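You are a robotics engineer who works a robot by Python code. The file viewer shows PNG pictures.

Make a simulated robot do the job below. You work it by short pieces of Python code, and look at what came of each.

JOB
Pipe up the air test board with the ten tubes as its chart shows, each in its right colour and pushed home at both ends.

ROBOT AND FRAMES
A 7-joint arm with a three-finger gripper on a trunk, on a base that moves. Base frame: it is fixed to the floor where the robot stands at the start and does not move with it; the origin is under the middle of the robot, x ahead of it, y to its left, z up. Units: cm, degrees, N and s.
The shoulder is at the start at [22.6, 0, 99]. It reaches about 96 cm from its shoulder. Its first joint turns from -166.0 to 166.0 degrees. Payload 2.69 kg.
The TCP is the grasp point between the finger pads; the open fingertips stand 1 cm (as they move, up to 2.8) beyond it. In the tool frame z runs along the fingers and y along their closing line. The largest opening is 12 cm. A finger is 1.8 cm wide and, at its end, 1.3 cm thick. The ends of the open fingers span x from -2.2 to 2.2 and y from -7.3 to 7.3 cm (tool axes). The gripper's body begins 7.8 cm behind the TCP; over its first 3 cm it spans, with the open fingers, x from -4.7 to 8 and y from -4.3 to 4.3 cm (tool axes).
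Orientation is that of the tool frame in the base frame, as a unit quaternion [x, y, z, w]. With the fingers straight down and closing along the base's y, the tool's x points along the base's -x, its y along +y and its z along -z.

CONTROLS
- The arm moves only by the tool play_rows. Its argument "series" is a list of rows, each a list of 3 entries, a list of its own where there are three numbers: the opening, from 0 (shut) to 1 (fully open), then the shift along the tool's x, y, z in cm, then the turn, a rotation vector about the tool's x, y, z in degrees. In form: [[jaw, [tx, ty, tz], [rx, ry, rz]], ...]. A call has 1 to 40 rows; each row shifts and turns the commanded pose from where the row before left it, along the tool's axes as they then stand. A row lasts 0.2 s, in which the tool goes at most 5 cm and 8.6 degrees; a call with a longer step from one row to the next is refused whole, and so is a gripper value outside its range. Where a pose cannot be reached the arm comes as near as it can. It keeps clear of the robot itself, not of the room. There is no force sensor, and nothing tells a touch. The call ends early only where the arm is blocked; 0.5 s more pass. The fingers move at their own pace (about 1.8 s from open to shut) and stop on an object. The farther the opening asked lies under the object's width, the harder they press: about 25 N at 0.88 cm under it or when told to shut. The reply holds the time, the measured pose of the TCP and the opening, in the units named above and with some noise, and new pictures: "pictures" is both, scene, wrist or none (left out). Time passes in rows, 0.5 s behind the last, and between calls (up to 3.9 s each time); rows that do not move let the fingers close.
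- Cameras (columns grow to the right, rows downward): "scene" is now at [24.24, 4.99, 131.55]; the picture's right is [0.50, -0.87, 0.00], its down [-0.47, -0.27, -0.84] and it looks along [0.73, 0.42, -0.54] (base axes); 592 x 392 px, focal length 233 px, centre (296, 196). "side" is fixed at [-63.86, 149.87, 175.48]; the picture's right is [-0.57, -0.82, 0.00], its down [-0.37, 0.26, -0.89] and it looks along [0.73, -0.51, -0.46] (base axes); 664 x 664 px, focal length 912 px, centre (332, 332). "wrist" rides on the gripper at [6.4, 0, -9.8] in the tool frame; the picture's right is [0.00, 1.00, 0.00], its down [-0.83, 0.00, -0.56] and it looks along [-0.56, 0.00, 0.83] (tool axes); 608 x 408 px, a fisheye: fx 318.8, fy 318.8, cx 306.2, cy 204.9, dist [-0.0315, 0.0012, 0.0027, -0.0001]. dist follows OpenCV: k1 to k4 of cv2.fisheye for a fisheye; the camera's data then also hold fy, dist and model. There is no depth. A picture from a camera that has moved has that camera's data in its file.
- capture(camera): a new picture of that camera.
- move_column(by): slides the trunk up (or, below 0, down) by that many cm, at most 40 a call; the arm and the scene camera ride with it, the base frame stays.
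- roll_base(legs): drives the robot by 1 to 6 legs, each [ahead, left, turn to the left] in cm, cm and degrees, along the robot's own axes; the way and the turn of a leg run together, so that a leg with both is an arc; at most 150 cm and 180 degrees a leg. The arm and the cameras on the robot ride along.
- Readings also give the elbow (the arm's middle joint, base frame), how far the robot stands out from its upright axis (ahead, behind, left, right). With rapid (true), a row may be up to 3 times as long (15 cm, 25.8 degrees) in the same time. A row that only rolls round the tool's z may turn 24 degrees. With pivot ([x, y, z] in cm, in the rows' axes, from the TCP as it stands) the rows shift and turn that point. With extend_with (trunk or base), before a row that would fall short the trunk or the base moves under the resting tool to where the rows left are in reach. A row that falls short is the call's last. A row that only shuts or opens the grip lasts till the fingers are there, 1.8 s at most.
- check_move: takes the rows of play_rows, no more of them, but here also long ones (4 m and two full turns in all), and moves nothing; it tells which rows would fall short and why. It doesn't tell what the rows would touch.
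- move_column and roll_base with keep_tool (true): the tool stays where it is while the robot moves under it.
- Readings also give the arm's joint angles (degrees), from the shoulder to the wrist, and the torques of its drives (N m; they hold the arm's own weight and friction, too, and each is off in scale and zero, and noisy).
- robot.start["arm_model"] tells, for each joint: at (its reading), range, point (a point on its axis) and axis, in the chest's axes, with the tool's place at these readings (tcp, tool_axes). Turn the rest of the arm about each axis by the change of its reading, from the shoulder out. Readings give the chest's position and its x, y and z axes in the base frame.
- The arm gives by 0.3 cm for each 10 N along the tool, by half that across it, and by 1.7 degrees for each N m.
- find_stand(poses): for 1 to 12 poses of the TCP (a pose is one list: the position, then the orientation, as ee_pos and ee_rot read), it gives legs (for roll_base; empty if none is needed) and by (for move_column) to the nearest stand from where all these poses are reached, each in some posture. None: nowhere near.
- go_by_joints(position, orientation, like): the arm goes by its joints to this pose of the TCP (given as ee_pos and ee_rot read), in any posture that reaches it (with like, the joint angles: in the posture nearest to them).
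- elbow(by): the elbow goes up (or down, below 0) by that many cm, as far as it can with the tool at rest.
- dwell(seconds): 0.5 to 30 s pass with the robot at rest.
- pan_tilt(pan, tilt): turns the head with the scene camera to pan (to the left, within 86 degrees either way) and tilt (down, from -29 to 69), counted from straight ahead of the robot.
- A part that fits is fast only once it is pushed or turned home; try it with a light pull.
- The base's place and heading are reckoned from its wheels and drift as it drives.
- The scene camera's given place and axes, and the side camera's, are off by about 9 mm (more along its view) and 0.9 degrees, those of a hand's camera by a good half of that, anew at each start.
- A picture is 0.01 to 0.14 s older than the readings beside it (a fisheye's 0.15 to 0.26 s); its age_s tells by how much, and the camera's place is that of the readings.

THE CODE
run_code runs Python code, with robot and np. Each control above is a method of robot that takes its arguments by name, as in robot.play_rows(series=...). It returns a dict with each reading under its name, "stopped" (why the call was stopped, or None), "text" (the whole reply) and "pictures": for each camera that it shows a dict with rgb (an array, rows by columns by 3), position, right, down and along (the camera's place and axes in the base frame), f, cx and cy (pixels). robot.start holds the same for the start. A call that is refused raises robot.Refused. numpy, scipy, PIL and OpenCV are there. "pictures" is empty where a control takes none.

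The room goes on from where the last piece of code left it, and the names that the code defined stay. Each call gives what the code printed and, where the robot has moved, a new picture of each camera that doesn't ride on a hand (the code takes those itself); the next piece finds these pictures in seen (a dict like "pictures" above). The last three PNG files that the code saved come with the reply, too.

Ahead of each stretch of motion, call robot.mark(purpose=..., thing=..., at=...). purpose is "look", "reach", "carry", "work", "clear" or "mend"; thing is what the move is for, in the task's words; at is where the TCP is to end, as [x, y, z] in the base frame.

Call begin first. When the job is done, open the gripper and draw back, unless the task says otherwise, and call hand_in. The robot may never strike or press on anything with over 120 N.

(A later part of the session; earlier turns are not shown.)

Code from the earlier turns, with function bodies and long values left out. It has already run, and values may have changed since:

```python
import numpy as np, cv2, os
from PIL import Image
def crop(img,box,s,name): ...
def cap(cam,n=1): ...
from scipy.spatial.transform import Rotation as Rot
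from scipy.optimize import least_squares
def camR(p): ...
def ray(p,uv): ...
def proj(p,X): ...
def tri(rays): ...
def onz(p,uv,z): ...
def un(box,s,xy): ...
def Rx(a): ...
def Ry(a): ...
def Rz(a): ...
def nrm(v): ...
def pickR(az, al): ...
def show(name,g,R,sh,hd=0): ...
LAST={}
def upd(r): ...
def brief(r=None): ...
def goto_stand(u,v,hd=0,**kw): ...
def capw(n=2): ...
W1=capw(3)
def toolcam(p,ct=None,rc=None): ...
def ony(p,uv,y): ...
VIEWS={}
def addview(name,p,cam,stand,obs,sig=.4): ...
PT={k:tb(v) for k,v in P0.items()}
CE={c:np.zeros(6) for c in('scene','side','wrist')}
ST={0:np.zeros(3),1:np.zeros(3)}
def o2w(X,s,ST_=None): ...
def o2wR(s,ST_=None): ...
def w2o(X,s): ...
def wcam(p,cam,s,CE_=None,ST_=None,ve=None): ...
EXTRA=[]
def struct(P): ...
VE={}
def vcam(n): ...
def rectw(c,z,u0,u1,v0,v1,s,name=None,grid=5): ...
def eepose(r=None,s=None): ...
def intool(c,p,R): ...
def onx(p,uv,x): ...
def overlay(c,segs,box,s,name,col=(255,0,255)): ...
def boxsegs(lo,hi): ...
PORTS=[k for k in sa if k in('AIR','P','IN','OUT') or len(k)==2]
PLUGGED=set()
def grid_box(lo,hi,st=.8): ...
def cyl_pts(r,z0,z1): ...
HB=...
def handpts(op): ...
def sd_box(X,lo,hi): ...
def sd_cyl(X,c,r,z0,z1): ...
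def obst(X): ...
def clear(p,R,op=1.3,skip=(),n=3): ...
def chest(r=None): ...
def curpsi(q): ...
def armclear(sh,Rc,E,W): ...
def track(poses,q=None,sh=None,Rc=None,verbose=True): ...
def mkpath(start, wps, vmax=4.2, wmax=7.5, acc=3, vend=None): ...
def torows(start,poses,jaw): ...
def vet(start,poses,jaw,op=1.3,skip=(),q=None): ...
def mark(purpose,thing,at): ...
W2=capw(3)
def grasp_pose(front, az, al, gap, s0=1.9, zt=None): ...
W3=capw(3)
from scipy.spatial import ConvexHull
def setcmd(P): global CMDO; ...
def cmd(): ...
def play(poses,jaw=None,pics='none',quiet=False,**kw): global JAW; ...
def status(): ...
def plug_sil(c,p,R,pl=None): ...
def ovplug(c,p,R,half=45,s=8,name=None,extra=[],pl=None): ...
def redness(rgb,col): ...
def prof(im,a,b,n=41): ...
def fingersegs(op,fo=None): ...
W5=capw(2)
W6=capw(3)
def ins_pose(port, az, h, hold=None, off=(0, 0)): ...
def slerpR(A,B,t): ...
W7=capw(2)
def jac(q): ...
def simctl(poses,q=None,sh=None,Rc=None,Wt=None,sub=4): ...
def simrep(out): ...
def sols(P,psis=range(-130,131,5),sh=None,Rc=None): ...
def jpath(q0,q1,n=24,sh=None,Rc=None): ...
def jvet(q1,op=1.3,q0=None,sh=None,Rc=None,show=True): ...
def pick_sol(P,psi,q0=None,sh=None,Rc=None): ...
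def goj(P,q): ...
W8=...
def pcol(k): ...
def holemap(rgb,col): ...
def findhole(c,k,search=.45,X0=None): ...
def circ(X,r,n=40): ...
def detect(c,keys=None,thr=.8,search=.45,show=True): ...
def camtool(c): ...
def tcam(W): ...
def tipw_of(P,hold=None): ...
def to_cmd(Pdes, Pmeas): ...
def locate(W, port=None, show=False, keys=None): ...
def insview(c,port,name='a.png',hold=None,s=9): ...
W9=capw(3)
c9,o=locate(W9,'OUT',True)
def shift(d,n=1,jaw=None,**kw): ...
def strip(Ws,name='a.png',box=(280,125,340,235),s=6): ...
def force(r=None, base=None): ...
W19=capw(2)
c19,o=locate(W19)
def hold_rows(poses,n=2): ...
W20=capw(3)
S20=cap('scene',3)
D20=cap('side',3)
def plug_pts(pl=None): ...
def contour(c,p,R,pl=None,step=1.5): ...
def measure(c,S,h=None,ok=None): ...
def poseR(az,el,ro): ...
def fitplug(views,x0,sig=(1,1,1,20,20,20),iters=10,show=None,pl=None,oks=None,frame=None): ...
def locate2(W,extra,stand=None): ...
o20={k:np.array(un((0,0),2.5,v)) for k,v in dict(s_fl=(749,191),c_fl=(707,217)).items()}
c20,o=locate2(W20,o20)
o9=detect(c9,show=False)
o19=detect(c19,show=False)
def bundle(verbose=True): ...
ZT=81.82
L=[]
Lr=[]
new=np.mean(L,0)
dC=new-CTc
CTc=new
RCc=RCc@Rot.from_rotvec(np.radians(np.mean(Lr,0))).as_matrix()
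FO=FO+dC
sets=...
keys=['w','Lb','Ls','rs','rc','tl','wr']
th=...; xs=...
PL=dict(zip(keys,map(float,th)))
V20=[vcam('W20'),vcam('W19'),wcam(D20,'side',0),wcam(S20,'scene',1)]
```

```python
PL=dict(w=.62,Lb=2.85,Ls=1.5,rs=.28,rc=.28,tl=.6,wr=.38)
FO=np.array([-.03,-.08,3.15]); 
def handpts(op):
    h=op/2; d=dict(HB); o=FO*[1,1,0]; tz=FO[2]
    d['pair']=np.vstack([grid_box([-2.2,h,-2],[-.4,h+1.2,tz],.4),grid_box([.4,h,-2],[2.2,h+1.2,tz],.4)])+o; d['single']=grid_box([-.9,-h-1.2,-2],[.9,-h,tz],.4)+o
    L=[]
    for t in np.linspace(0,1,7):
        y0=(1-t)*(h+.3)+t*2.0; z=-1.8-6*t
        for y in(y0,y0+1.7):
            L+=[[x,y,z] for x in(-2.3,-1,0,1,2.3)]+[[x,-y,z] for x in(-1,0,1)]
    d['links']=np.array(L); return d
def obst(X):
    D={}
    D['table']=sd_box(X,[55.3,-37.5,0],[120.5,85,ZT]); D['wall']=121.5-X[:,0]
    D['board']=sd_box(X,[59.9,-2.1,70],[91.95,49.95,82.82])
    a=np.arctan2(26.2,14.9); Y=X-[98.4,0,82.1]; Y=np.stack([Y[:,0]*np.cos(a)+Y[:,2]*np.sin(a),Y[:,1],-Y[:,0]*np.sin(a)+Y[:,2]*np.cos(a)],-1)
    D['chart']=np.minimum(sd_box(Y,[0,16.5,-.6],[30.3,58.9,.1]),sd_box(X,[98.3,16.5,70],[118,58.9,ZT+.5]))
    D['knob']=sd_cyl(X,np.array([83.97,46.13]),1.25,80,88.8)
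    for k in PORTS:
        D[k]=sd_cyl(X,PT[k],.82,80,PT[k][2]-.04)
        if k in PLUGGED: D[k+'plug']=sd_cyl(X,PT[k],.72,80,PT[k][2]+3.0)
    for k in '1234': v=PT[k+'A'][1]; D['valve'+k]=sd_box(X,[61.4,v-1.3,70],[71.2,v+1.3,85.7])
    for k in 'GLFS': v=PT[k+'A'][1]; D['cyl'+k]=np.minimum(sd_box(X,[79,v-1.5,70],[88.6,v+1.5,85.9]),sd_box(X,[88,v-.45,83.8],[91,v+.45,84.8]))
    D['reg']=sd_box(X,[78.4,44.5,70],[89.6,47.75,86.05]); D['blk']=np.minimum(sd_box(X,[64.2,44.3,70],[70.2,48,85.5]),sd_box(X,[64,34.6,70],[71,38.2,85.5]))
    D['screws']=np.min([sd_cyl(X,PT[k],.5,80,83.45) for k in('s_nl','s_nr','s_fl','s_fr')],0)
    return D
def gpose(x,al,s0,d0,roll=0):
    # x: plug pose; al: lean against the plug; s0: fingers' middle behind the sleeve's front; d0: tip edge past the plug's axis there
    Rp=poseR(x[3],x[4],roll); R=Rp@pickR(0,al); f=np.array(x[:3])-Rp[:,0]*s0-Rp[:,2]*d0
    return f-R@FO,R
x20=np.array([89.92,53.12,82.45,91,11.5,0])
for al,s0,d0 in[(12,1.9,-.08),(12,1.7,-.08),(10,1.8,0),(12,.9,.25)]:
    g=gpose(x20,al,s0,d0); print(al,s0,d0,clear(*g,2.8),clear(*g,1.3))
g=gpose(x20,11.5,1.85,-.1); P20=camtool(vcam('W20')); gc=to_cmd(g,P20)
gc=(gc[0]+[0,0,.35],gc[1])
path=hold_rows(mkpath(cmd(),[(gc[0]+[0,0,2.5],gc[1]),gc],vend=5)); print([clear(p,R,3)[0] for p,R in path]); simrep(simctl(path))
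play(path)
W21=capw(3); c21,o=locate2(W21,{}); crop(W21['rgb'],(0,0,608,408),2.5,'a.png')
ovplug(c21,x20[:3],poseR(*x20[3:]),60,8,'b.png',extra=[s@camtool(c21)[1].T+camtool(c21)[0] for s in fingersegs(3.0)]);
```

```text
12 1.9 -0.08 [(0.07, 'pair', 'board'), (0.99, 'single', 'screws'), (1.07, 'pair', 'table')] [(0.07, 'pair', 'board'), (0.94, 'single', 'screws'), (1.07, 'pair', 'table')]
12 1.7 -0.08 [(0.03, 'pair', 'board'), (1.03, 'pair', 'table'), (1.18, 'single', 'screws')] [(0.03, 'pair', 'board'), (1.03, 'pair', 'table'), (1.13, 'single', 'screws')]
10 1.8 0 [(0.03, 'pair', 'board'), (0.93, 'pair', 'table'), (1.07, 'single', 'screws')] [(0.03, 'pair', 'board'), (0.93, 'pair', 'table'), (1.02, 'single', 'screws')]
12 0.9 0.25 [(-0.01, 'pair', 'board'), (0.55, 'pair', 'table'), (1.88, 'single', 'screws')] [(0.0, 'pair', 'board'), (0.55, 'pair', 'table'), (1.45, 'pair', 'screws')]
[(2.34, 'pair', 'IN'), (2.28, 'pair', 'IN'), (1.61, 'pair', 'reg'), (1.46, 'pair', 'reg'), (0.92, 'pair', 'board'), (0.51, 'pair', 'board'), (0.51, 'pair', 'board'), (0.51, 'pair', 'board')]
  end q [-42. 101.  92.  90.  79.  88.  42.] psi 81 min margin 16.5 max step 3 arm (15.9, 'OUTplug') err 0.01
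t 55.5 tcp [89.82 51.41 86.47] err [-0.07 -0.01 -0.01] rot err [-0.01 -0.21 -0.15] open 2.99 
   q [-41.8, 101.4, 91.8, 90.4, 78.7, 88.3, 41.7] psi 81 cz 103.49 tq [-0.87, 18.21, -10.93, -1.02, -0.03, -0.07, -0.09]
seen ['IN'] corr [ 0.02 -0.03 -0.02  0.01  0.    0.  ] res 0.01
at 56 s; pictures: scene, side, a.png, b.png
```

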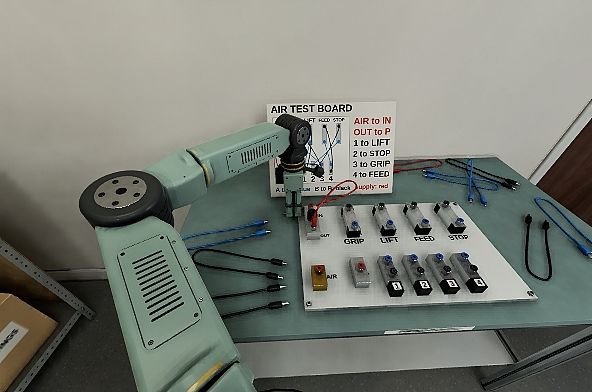

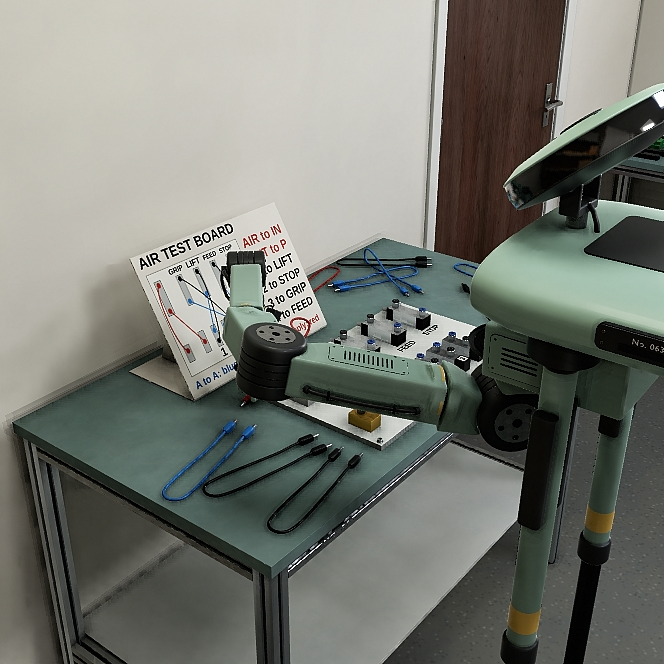

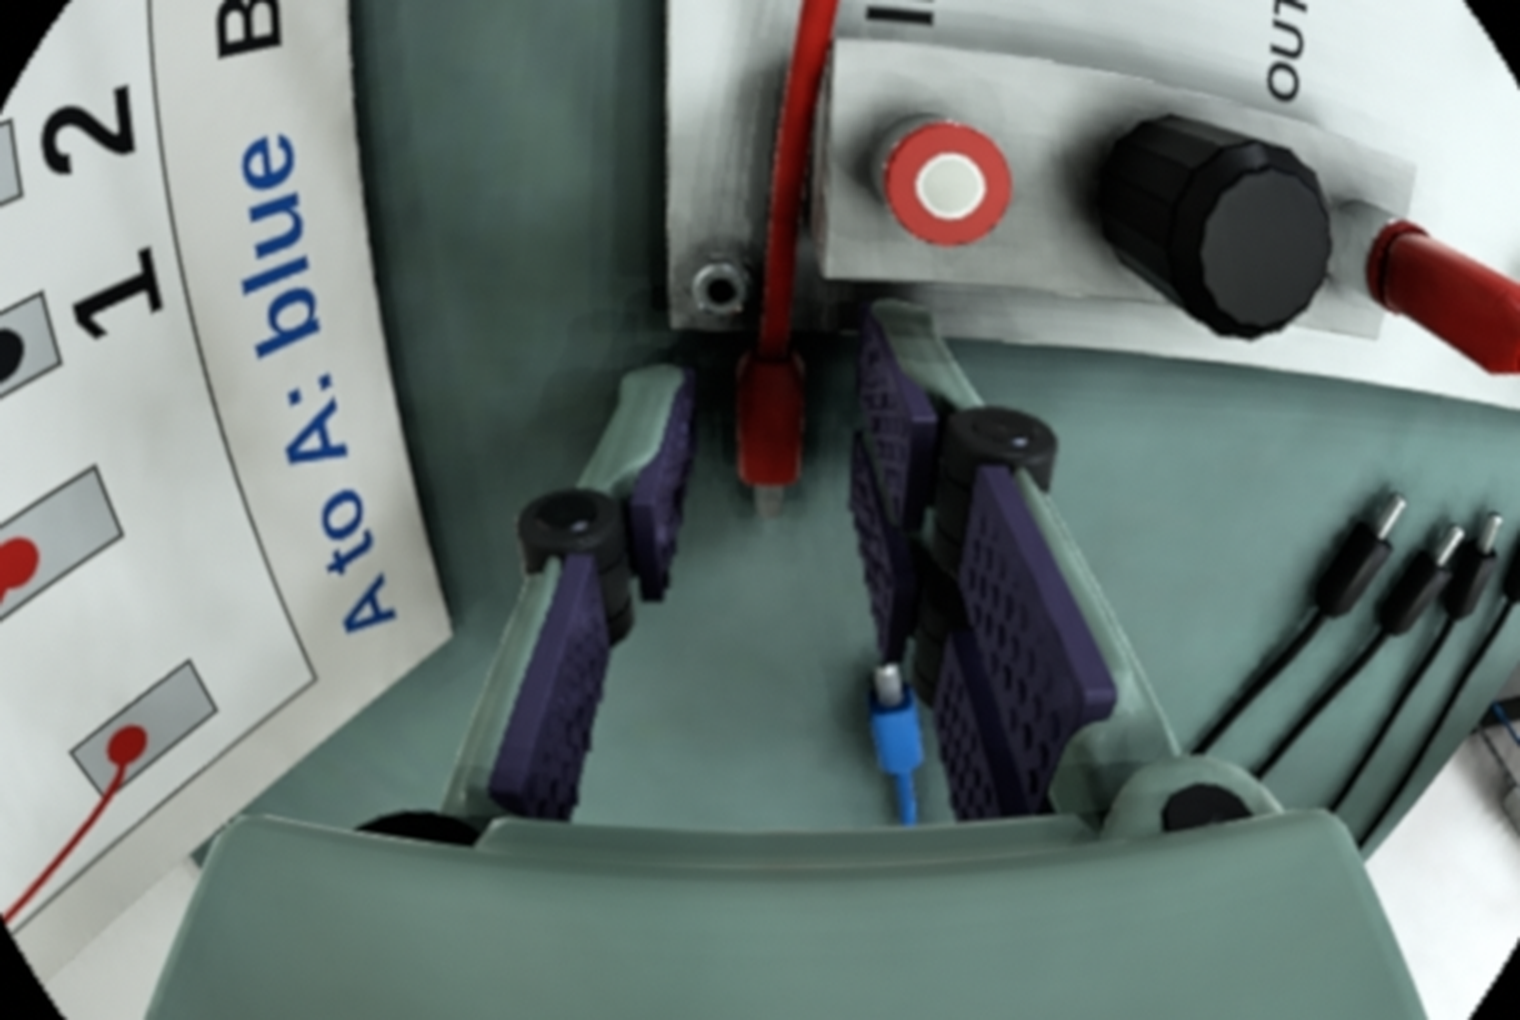

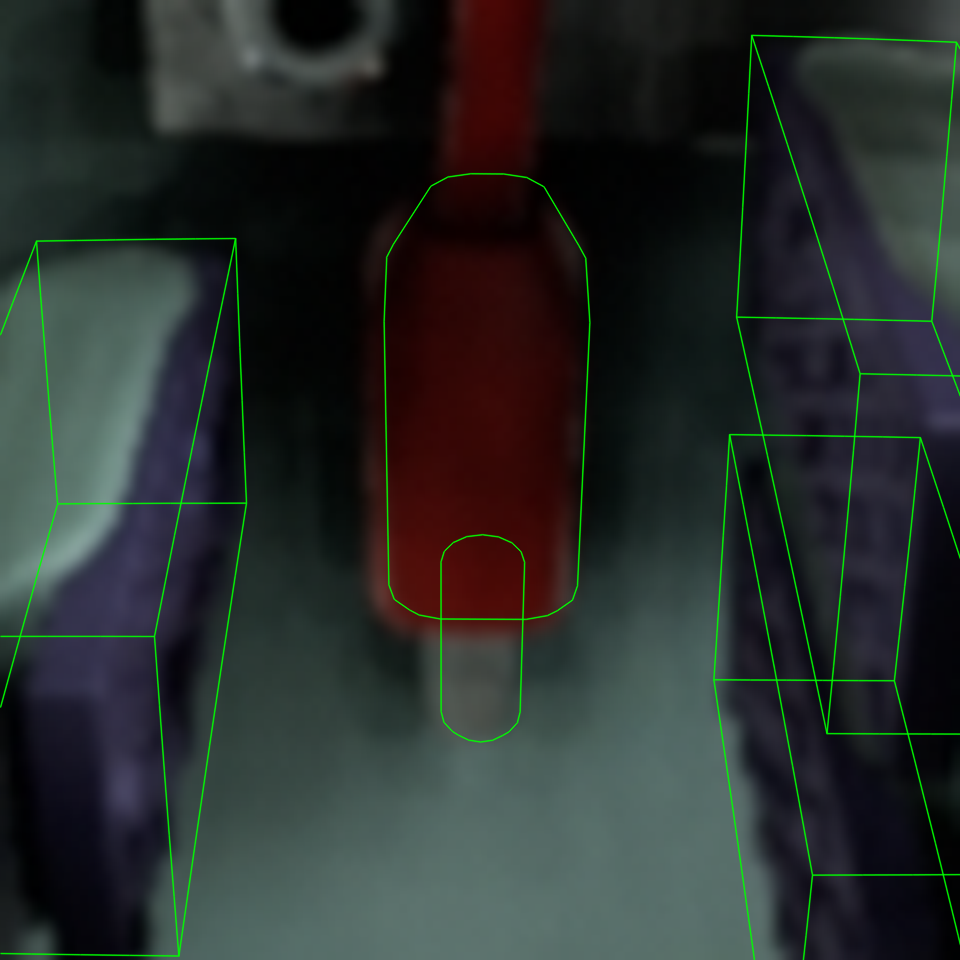

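```python
def fitplug(views,x0,sig=(.3,.3,.15,10,3,10),iters=8,show=None,pl=None,oks=None,pts=[]):
    x=np.array(x0,float); x0=x.copy(); sig=np.array(sig,float); parts=plug_pts(pl); pl_=pl or PL
    for it in range(iters):
        M=[]
        for j,c in enumerate(views):
            S=contour(c,x[:3],poseR(*x[3:]),pl); S=[s for s in S if s[0]==0]
            tg,n,w=measure(c,S,ok=oks[j] if oks else None)
            X=np.array([parts[i][a]*(1-t)+parts[i][b]*t for i,a,b,t,_,_ in S]); M.append((c,X,tg,n,np.sqrt(w)/(.7 if c.get('model')=='fisheye' else 1.2)))
        def f(y):
            R=poseR(*y[3:]); r=np.concatenate([((proj(c,X@R.T+y[:3])-tg)*n).sum(1)*w for c,X,tg,n,w in M]); r=np.sign(r)*np.sqrt(np.log1p(r*r))*.4
            return np.concatenate([r,(y-x0)/sig]+[(proj(c,y[:3]+R[:,0]*s_)-uv)/sg for c,uv,s_,sg in pts])
        s=least_squares(f,x,x_scale=[.1,.1,.1,3,3,5]); x=s.x
    sd=np.sqrt(np.diag(np.linalg.inv(s.jac.T@s.jac)))
    print('plug',x,'+-',sd)
    if show: showplug(views,x,show,pl)
    return x
def showplug(views,x,show,pl=None):
    ims=[]
    for c in views:
        half=int(3.2*c['f']/np.linalg.norm(x[:3]-c['position'])); c=dict(c); c['rgb']=(255*(c['rgb']/255.)**.7).astype(np.uint8)
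        im=ovplug(c,x[:3],poseR(*x[3:]),half,280/half,pl=pl); ims.append(cv2.resize(im,(560,560)))
    Image.fromarray(np.hstack(ims)).save(show)
c21,o=locate2(W21,{k:np.array(un((0,0),2.5,v)) for k,v in dict(s_fl=(720,289),c_fl=(671,328)).items()})
x21=fitplug([c21,vcam('W20'),vcam('W19')],x20,show='b.png')
P21=camtool(c21); g=gpose(x21,11.5,1.85,-.1); dz=clear(*g,2.0)[0]; print(dz); g=(g[0]+[0,0,.05-dz[0]],g[1]); print(g[0]-P21[0])
gc=to_cmd(g,P21); play([gc,gc,gc]); W22=capw(2)
play([gc,gc,gc],0.); W23=capw(3)
strip([W21,W22,W23],box=(270,120,350,230),s=7)
```

```text
seen ['IN', 's_fl', 'c_fl'] corr [ 0.03 -0.05  0.05  0.    0.04 -0.01] res 0.79
plug [90.02 53.27 82.34 89.78 11.14 -7.03] +- [0.02 0.03 0.05 0.88 1.86 2.68]
(-0.04, 'pair', 'board')
[ 0.07  0.13 -0.3 ]
t 56.2 tcp [90.01 51.49 86.29] err [ 0.05 -0.06  0.11] rot err [-0.26  0.    0.23] open 2.99 
   q [-41.8, 101.1, 92.0, 90.2, 79.0, 88.2, 43.5] psi 81 cz 103.49 tq [-1.04, 17.83, -10.76, 0.02, 0.11, -0.09, -0.16]
t 57.6 tcp [89.99 51.51 86.34] err [ 0.02 -0.04  0.16] rot err [-0.26  0.    0.23] open 0.0 
   q [-41.9, 101.1, 91.9, 90.2, 79.0, 88.2, 43.5] psi 81 cz 103.49 tq [-0.46, 17.53, -10.64, -0.86, 0.08, -0.29, -0.08]
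at 58 s; pictures: scene, side, b.png, a.png
```

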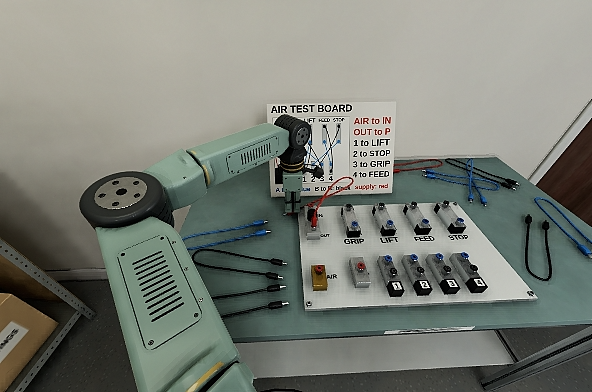

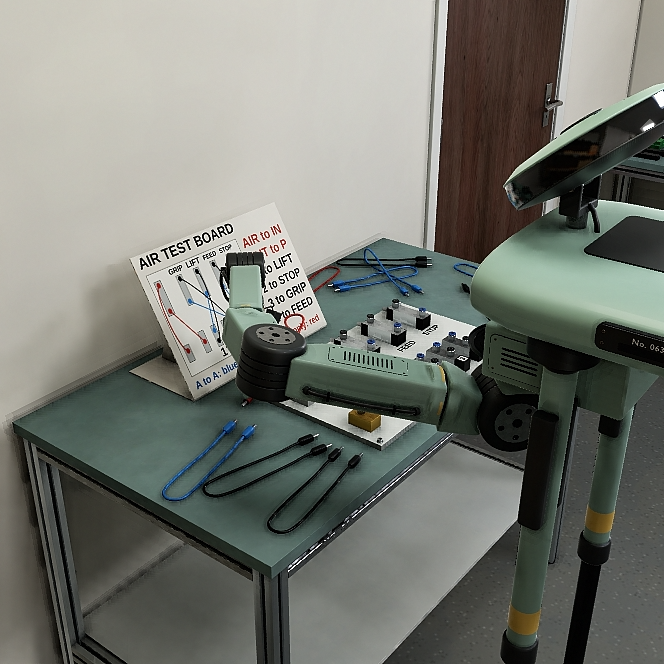

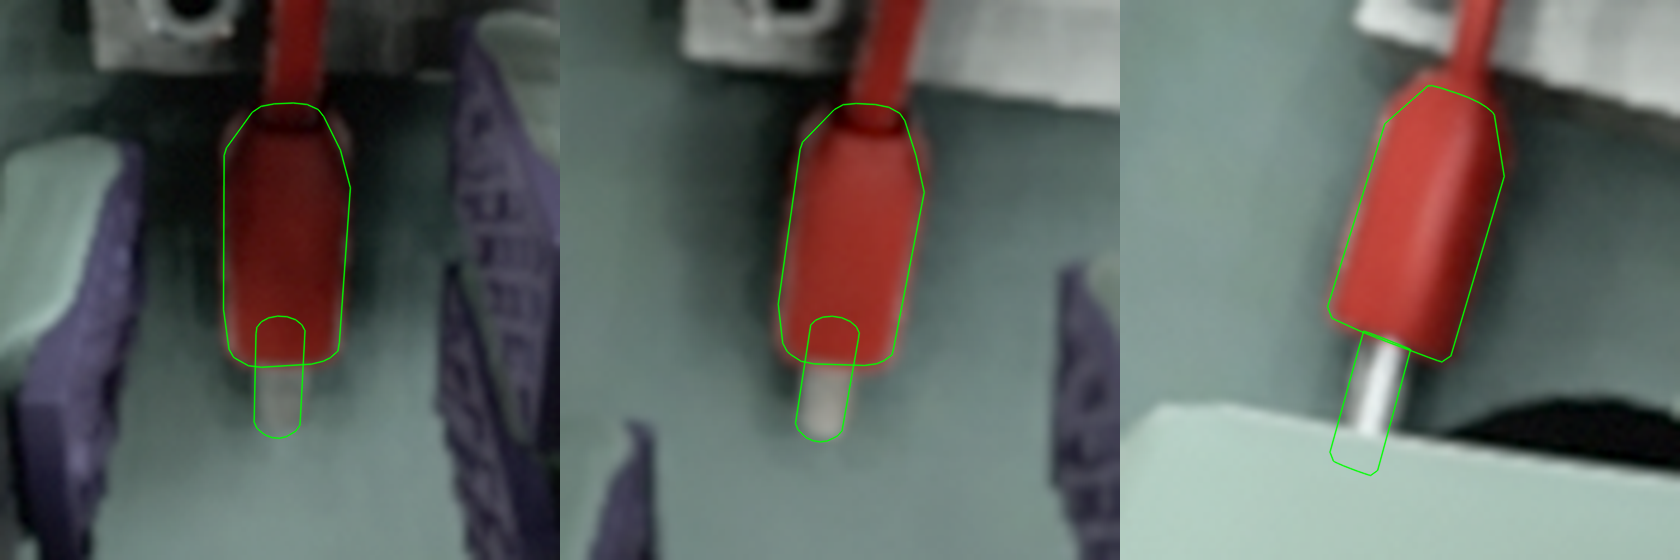

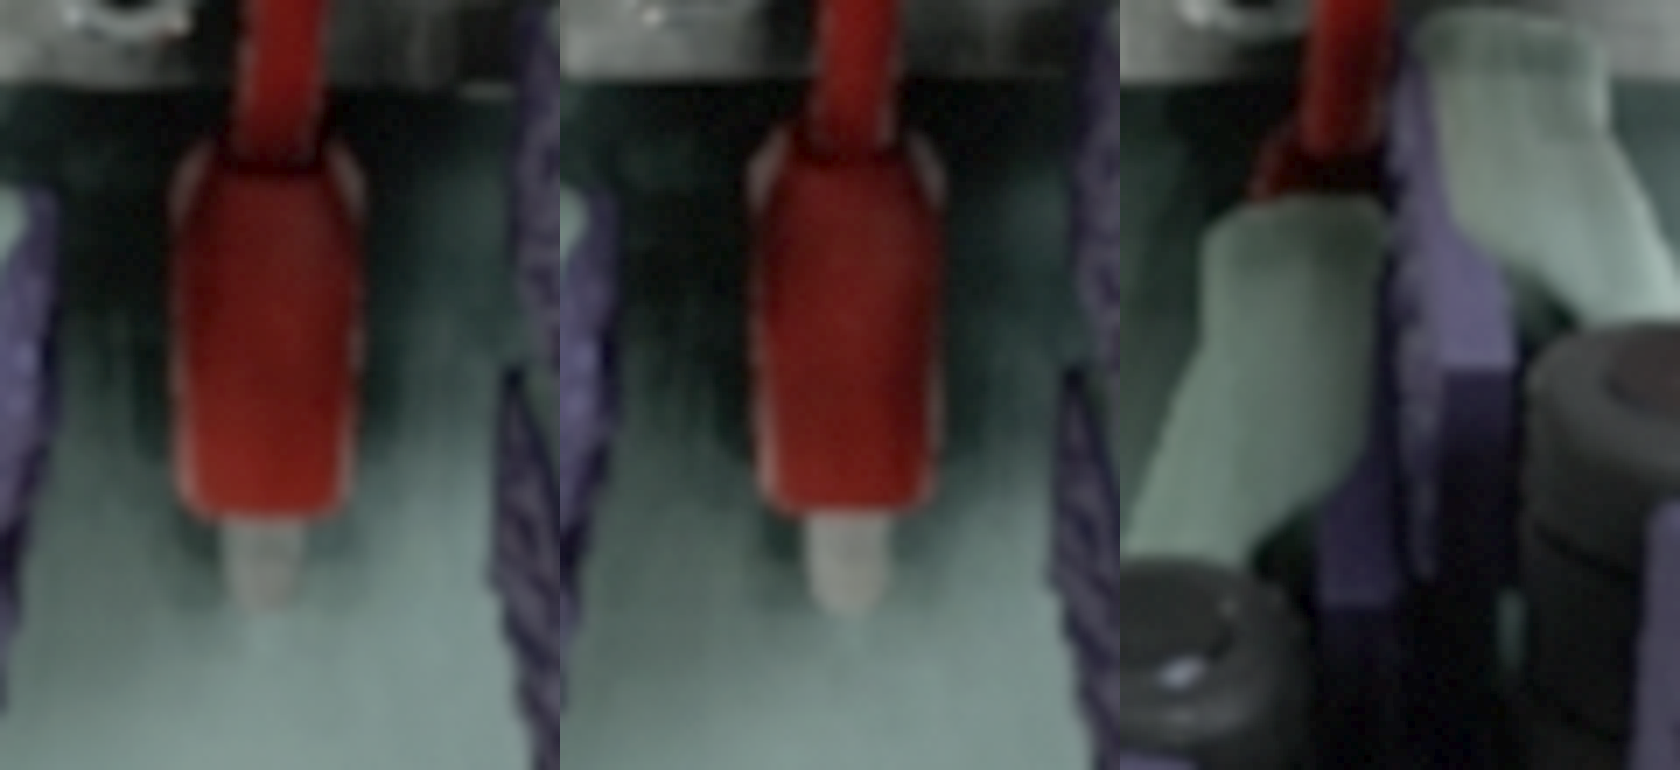

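```python
mark('mend','red tube, second end',cmd()[0]+[0,1,-.8])
C=cmd(); play([C,C,C,C],.25,quiet=True)
W24=capw(3); c24,o=locate2(W24,{k:proj(c21,PT[k])+proj(wcam(W24,'wrist',1),PT[k])*0 for k in []})
D24=cap('side',3)
strip([W22,W24],box=(250,100,370,230),s=7); x24=fitplug([c24],x21,sig=(.3,.3,.08,10,3,5),show='b.png')
```

```text
seen ['IN'] corr [ 0.04 -0.14 -0.07  0.03  0.01 -0.  ] res 0.04
plug [89.97 53.15 82.33 85.62 11.19 -7.26] +- [0.08 0.12 0.08 3.52 2.93 4.74]
at 60 s; pictures: scene, side, a.png, b.png
```

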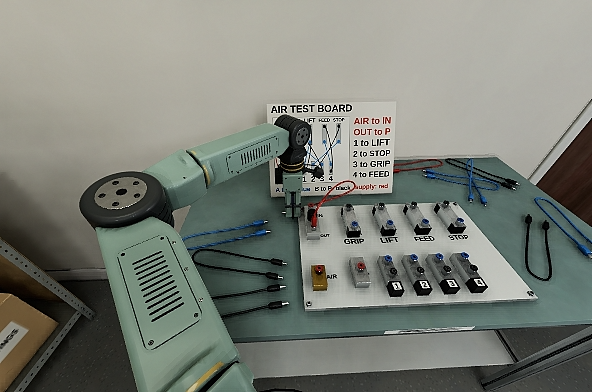

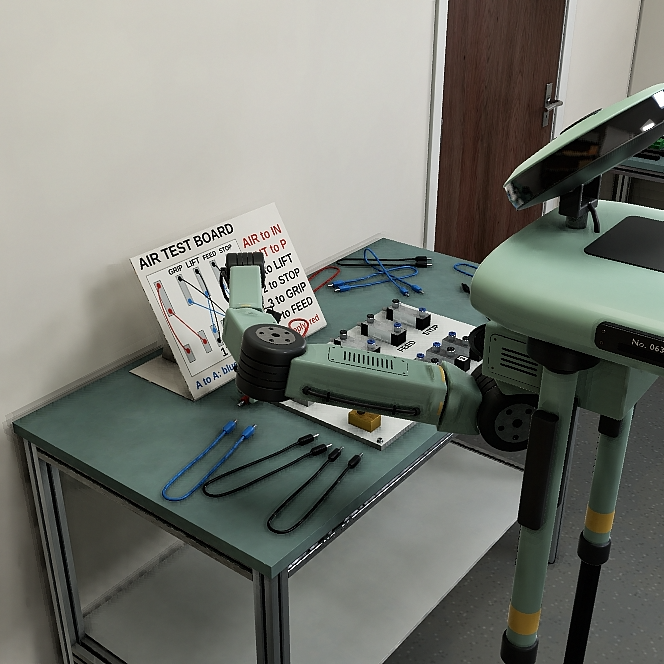

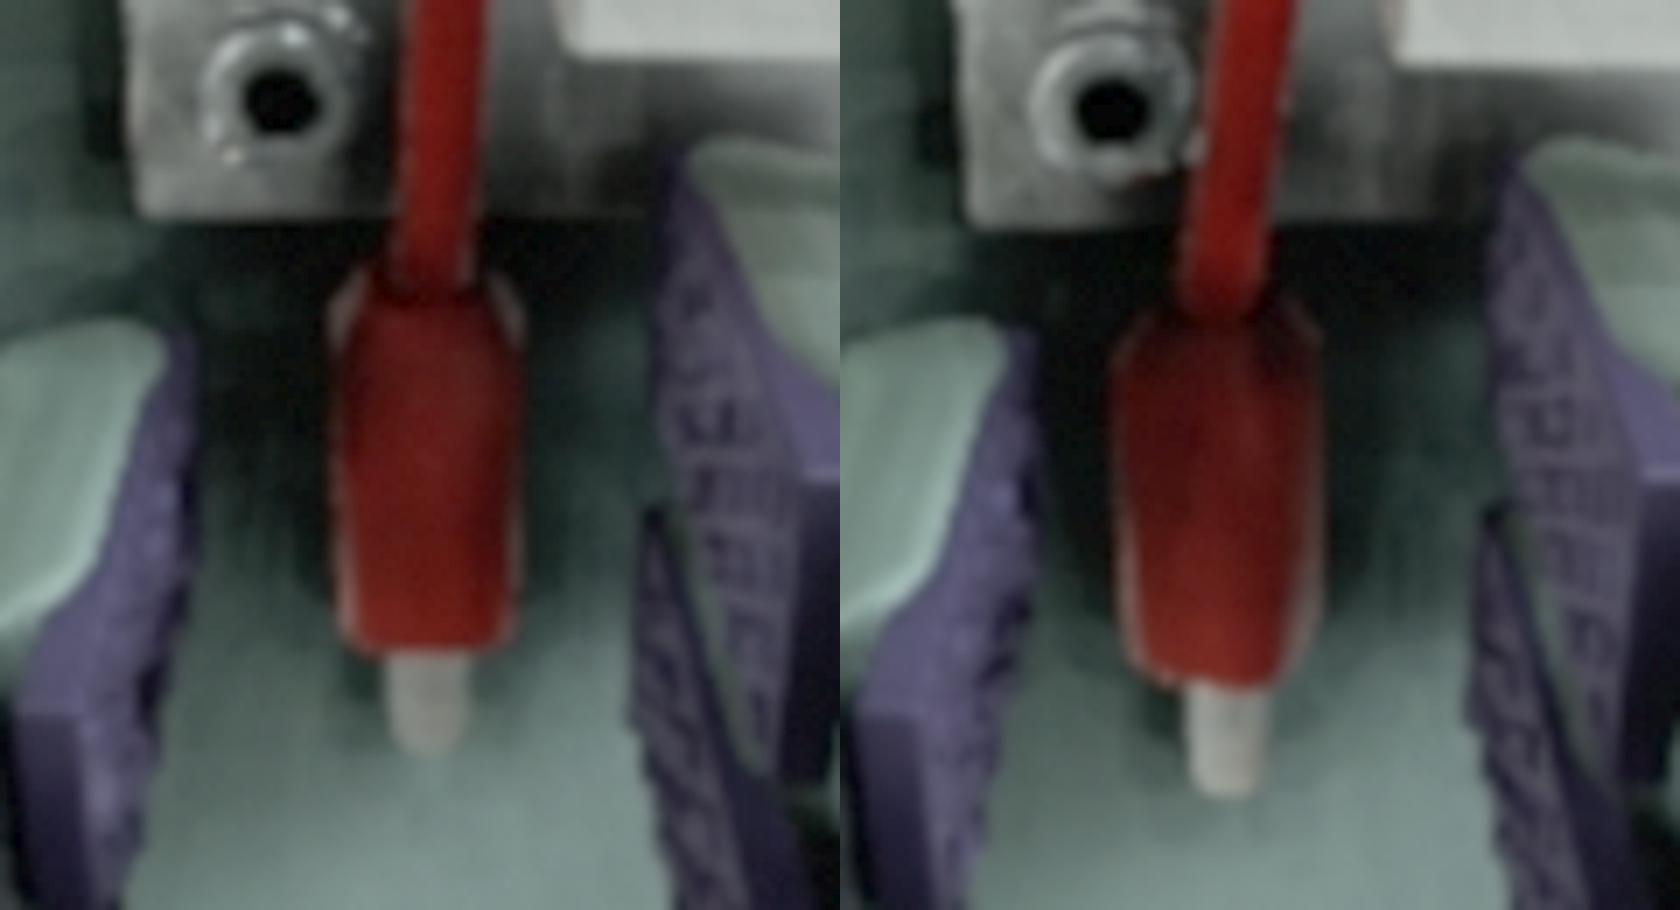

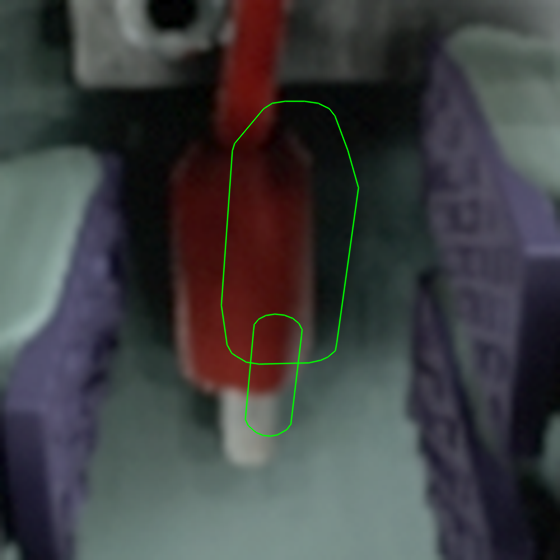

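```python
c24,o=locate2(W24,{'s_fl':np.array(un((250,100),7,(1113-840,111))),'c_fl':np.array(un((250,100),7,(970-840,229)))})
def init_from(c,tipuv,entryuv,ztip,zent):
    a=onz(c,tipuv,ztip+.2)-[0,0,.2]; b=onz(c,entryuv,zent); d=nrm(a-b)
    return np.r_[a-d*PL['Ls'],np.degrees(np.arctan2(d[1],d[0])),np.degrees(np.arcsin(-d[2])),0.]
x=init_from(c24,un((250,100),7,(1226-840,798)),un((250,100),7,(1222-840,305)),82.15,82.95); print(x); x[5]=15
x24=fitplug([c24],x,sig=(.3,.3,.05,10,2,15),show='b.png')
P24=camtool(c24); xx=x24.copy(); xx[4]=0; xx[2]=ZT+.62
g=gpose(xx,3,1.0,.35); print(clear(*g,3),g[0]-P24[0])
```

```text
seen ['IN', 's_fl', 'c_fl'] corr [ 0.06 -0.19  0.05  0.09  0.02  0.03] res 1.20
[90.29 53.48 82.41 89.81 10.12  0.  ]
plug [90.31 53.46 82.42 90.11 10.02 29.65] +- [0.03 0.07 0.05 1.7  1.95 7.27]
[(0.15, 'pair', 'table'), (0.27, 'pair', 'board'), (2.0, 'pair', 'screws')] [ 0.28  0.84 -0.82]
at 60 s; pictures: b.png
```

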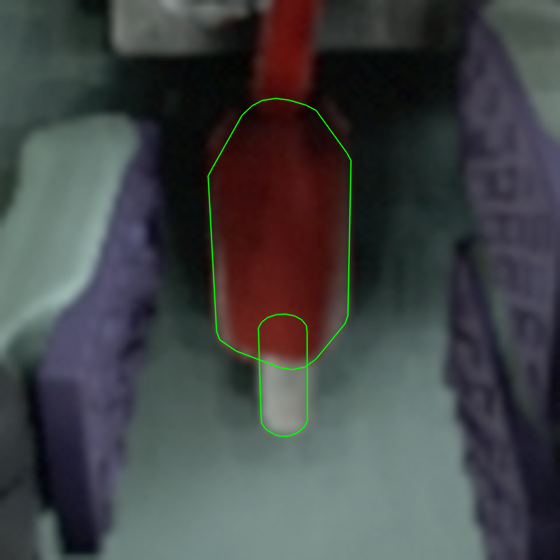

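```python
gc=to_cmd(g,P24); C=cmd()
play([(gc[0]+[0,0,.6],gc[1]),gc,gc],quiet=True); play([gc],0.)
if 1.0<LAST['opening']<1.6:
    x2=xx.copy(); x2[1]+=2.2; g2=gpose(x2,11,1.0,0.05); g2c=(gc[0]+g2[0]-g[0],g2[1]@g[1].T@gc[1])
    play(hold_rows(mkpath(gc,[g2c],vmax=1.2,wmax=4,acc=1),1),quiet=True)
    play([g2c,g2c,g2c],.23)
W25=capw(3); c25,o=locate2(W25,{}); crop(W25['rgb'],(0,0,608,408),2.5,'a.png')
```

```text
t 61.1 tcp [90.3  52.46 85.41] err [0.05 0.07 0.05] rot err [ 0.11  0.11 -0.08] open 1.43 
   q [-41.5, 101.6, 93.6, 90.4, 80.9, 88.3, 42.4] psi 79 cz 103.48 tq [-0.08, 18.46, -10.59, -0.89, 0.09, 0.0, -0.17]
t 63.1 tcp [90.27 54.14 85.69] err [ 0.02 -0.02  0.09] rot err [ 0.22  0.07 -0.04] open 2.8 
   q [-39.4, 104.2, 96.7, 89.9, 83.4, 91.5, 41.5] psi 75 cz 103.49 tq [-0.71, 18.51, -10.57, -1.62, 0.33, 0.19, -0.22]
Traceback (most recent call last):
  File "code54", line 7, in <module>
    W25=capw(3); c25,o=locate2(W25,{}); crop(W25['rgb'],(0,0,608,408),2.5,'a.png')
                       ~~~~~~~^^^^^^^^
  File "code47", line 60, in locate2
    s=least_squares(f,np.zeros(6),loss='soft_l1',f_scale=2); print('seen',ks,'corr',s.x,'res %.2f'%np.abs(s.fun[:2*len(ks)]*np.repeat(sg,2)).max())
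  File "code47", line 59, in <lambda>
    f=lambda e: np.r_[((proj(wcam(W,'wrist',s_,ve=e),X)-uv)/sg[:,None]).ravel(),e/([.1]*3+[.12]*3)]
                        ~~~~^^^^^^^^^^^^^^^^^^^^^^^^^^^
  File "code3", line 19, in proj
    X=np.asarray(X,float); c=(X-p['position'])@camR(p)
                              ~^~~~~~~~~~~~~~
ValueError: operands could not be broadcast together with shapes (0,) (3,)
at 63 s; pictures: scene, side
```

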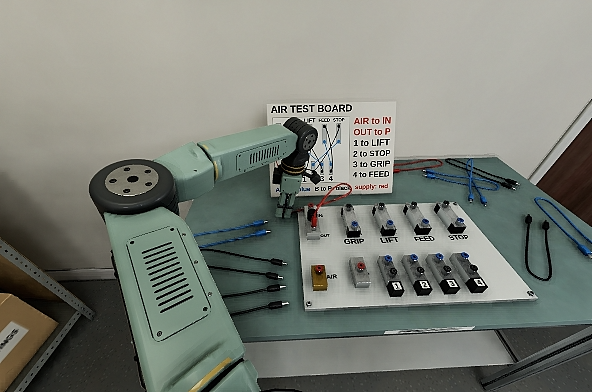

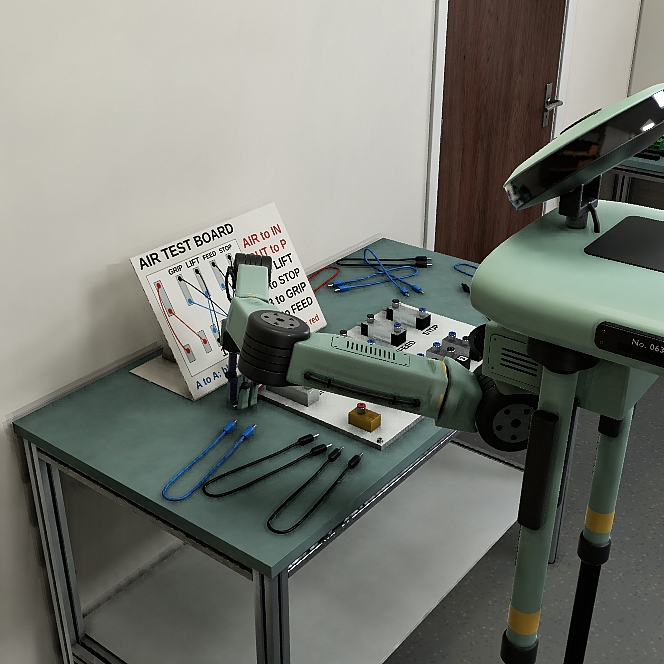

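```python
def locate2(W,extra={},stand=None,port=None,ve0=None,quiet=False):
    s_=max(ST) if stand is None else stand; c=wcam(W,'wrist',s_,ve=ve0); o=detect(c,show=False); o.update(extra)
    if not o: print('no marks seen'); return c,o
    ks=list(o); X=np.array([PT[k] for k in ks]); uv=np.array([o[k] for k in ks]); sg=np.array([.15 if k==port else .35 if k in PORTS else .6 for k in ks])
    f=lambda e: np.r_[((proj(wcam(W,'wrist',s_,ve=e),X)-uv)/sg[:,None]).ravel(),e/([.12]*3+[.15]*3)]
    s=least_squares(f,np.zeros(6),loss='soft_l1',f_scale=2)
    if not quiet: print('seen',ks,'corr',s.x,'res %.2f'%np.abs(s.fun[:2*len(ks)]*np.repeat(sg,2)).max())
    return wcam(W,'wrist',s_,ve=s.x),o
W25=capw(3); crop(W25['rgb'],(0,0,608,408),2.5,'a.png'); strip([W25],'b.png',box=(250,60,370,230),s=7)
```

```text
at 63 s; pictures: a.png, b.png
```

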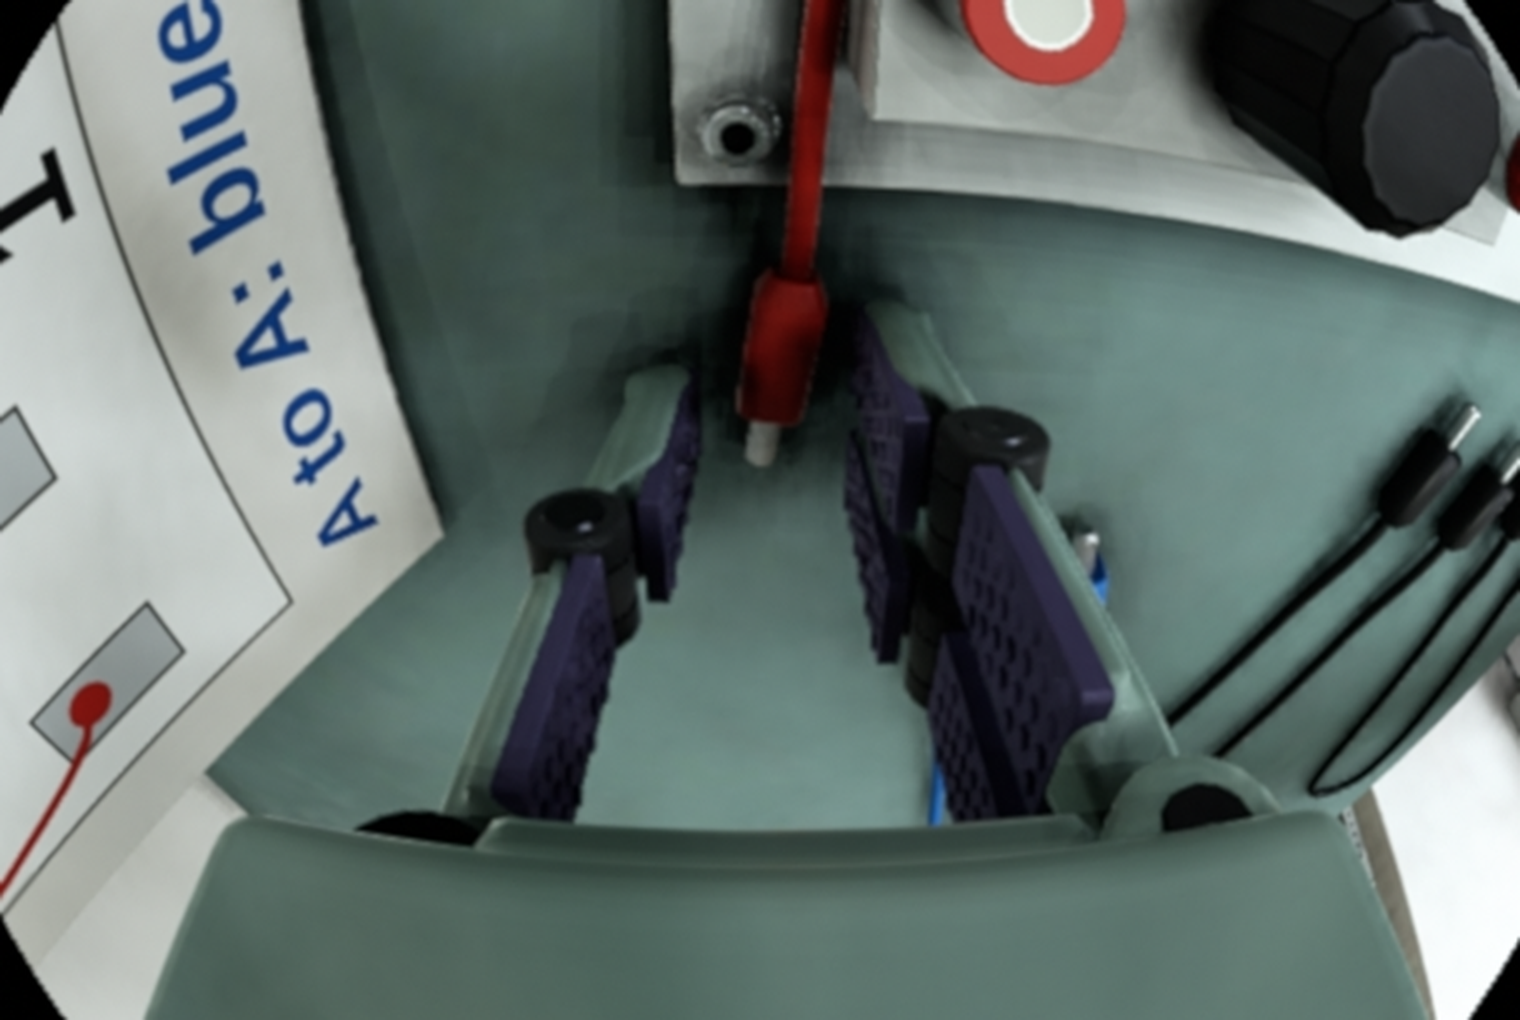

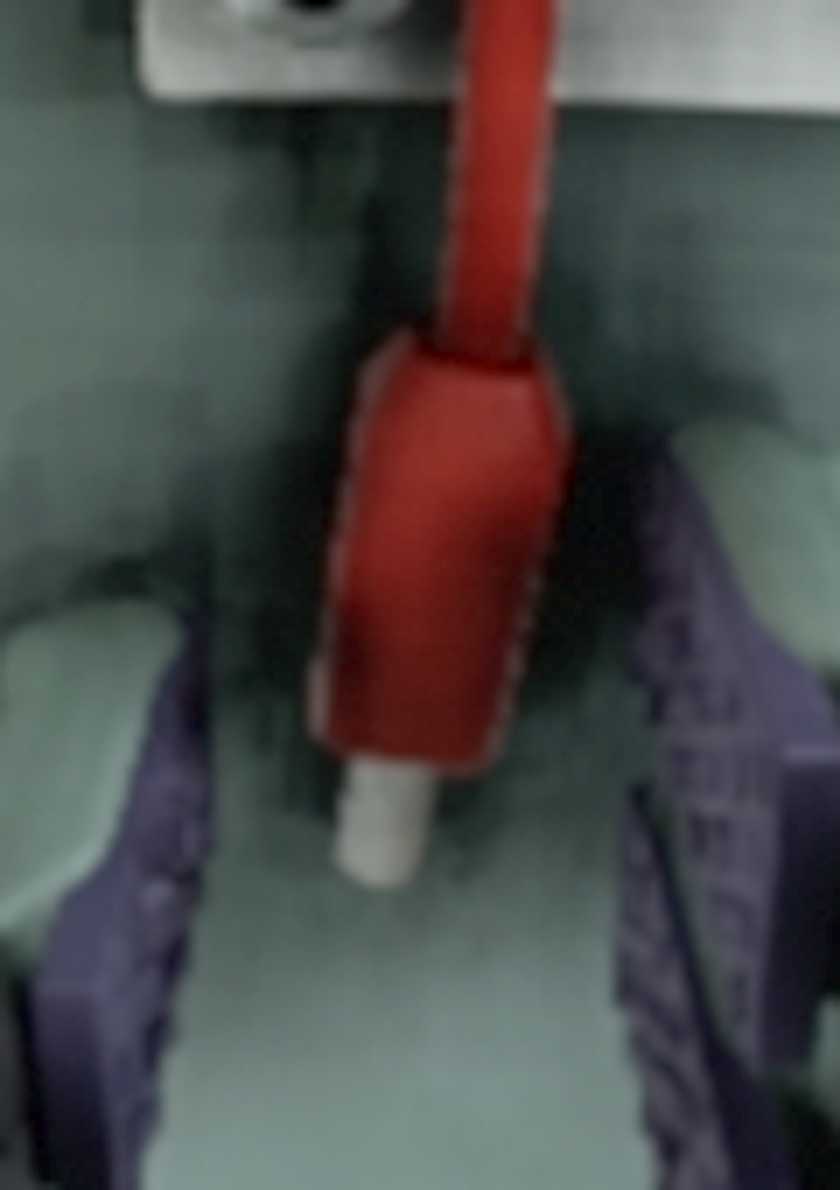

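```python
c25,o=locate2(W25,{k:np.array(un((0,0),2.5,v)) for k,v in dict(s_fl=(737,138),c_fl=(678,183),IN=(1048,8)).items()})
x=init_from(c25,un((250,60),7,(378,887)),un((250,60),7,(482,350)),82.25,82.75); print(x); x[5]=10
x25=fitplug([c25],x,sig=(.3,.3,.05,10,2,15),show='b.png')
P25=camtool(c25); print('corner gap now',clear(*P25,2.8)); print(eepose()[0],P25[0])
xx=x25.copy(); xx[4]=0; xx[2]=ZT+.62
for al in (7,9):
    g=gpose(xx,al,1.9,0); g=(g[0]+[0,0,.03-clear(*g,2)[0][0]],g[1]); print(al,clear(*g,2.8),g[0]-P25[0])
```

```text
seen ['s_fl', 'c_fl', 'IN'] corr [ 0.13 -0.17 -0.03  0.1   0.01  0.04] res 0.83
[90.43 54.78 82.41 82.22  6.13  0.  ]
plug [90.44 54.7  82.41 82.18  5.91 17.87] +- [0.04 0.06 0.05 1.17 1.88 3.92]
corner gap now [(0.17, 'pair', 'table'), (2.34, 'pair', 'board'), (3.3, 'pair', 'screws')]
[90.27 54.14 85.69] [90.25 54.03 85.51]
7 [(0.03, 'pair', 'table'), (0.78, 'pair', 'board'), (2.13, 'single', 'screws')] [-0.21 -1.61 -0.27]
9 [(0.03, 'pair', 'table'), (0.74, 'pair', 'board'), (2.08, 'single', 'screws')] [-0.23 -1.72 -0.22]
at 63 s; pictures: b.png
```

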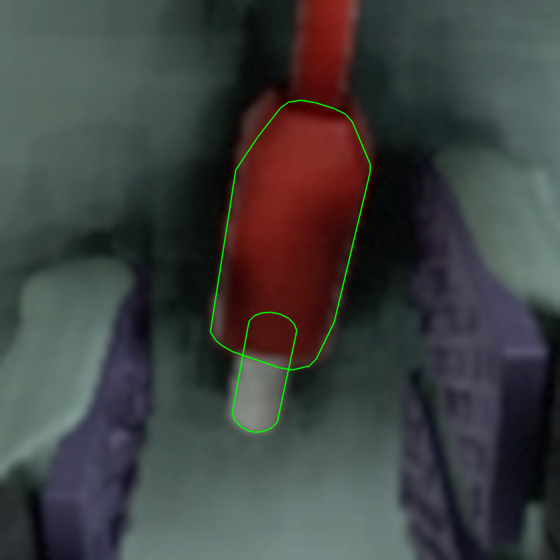

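```python
g=gpose(xx,8,1.85,0); g=(g[0]+[0,0,.0-clear(*g,2)[0][0]],g[1]); gc=to_cmd(g,P25); C=cmd()
play([((C[0]+gc[0])/2+[0,0,.15],slerpR(C[1],gc[1],.5)),(gc[0]+[0,0,.1],gc[1]),gc,gc,gc]); W26=capw(2)
play([gc,gc,gc],0.); W27=capw(3); strip([W6,W26,W27],box=(270,120,350,230),s=7); crop(W27['rgb'],(0,0,608,408),2.5,'b.png')
```

```text
t 64.2 tcp [90.06 52.57 85.37] err [0.03 0.04 0.04] rot err [ 0.02 -0.05 -0.26] open 2.84 
   q [-39.7, 103.0, 95.4, 91.1, 83.1, 89.9, 47.8] psi 77 cz 103.49 tq [-0.24, 18.31, -10.08, -1.23, 0.24, 0.18, -0.25]
t 65.6 tcp [90.05 52.58 85.38] err [0.02 0.04 0.05] rot err [ 0.04 -0.06 -0.03] open 1.32 
   q [-39.7, 103.0, 95.4, 91.2, 83.1, 89.9, 48.1] psi 77 cz 103.49 tq [-0.54, 18.24, -10.12, -1.27, 0.27, 0.23, -0.23]
at 66 s; pictures: scene, side, a.png, b.png
```

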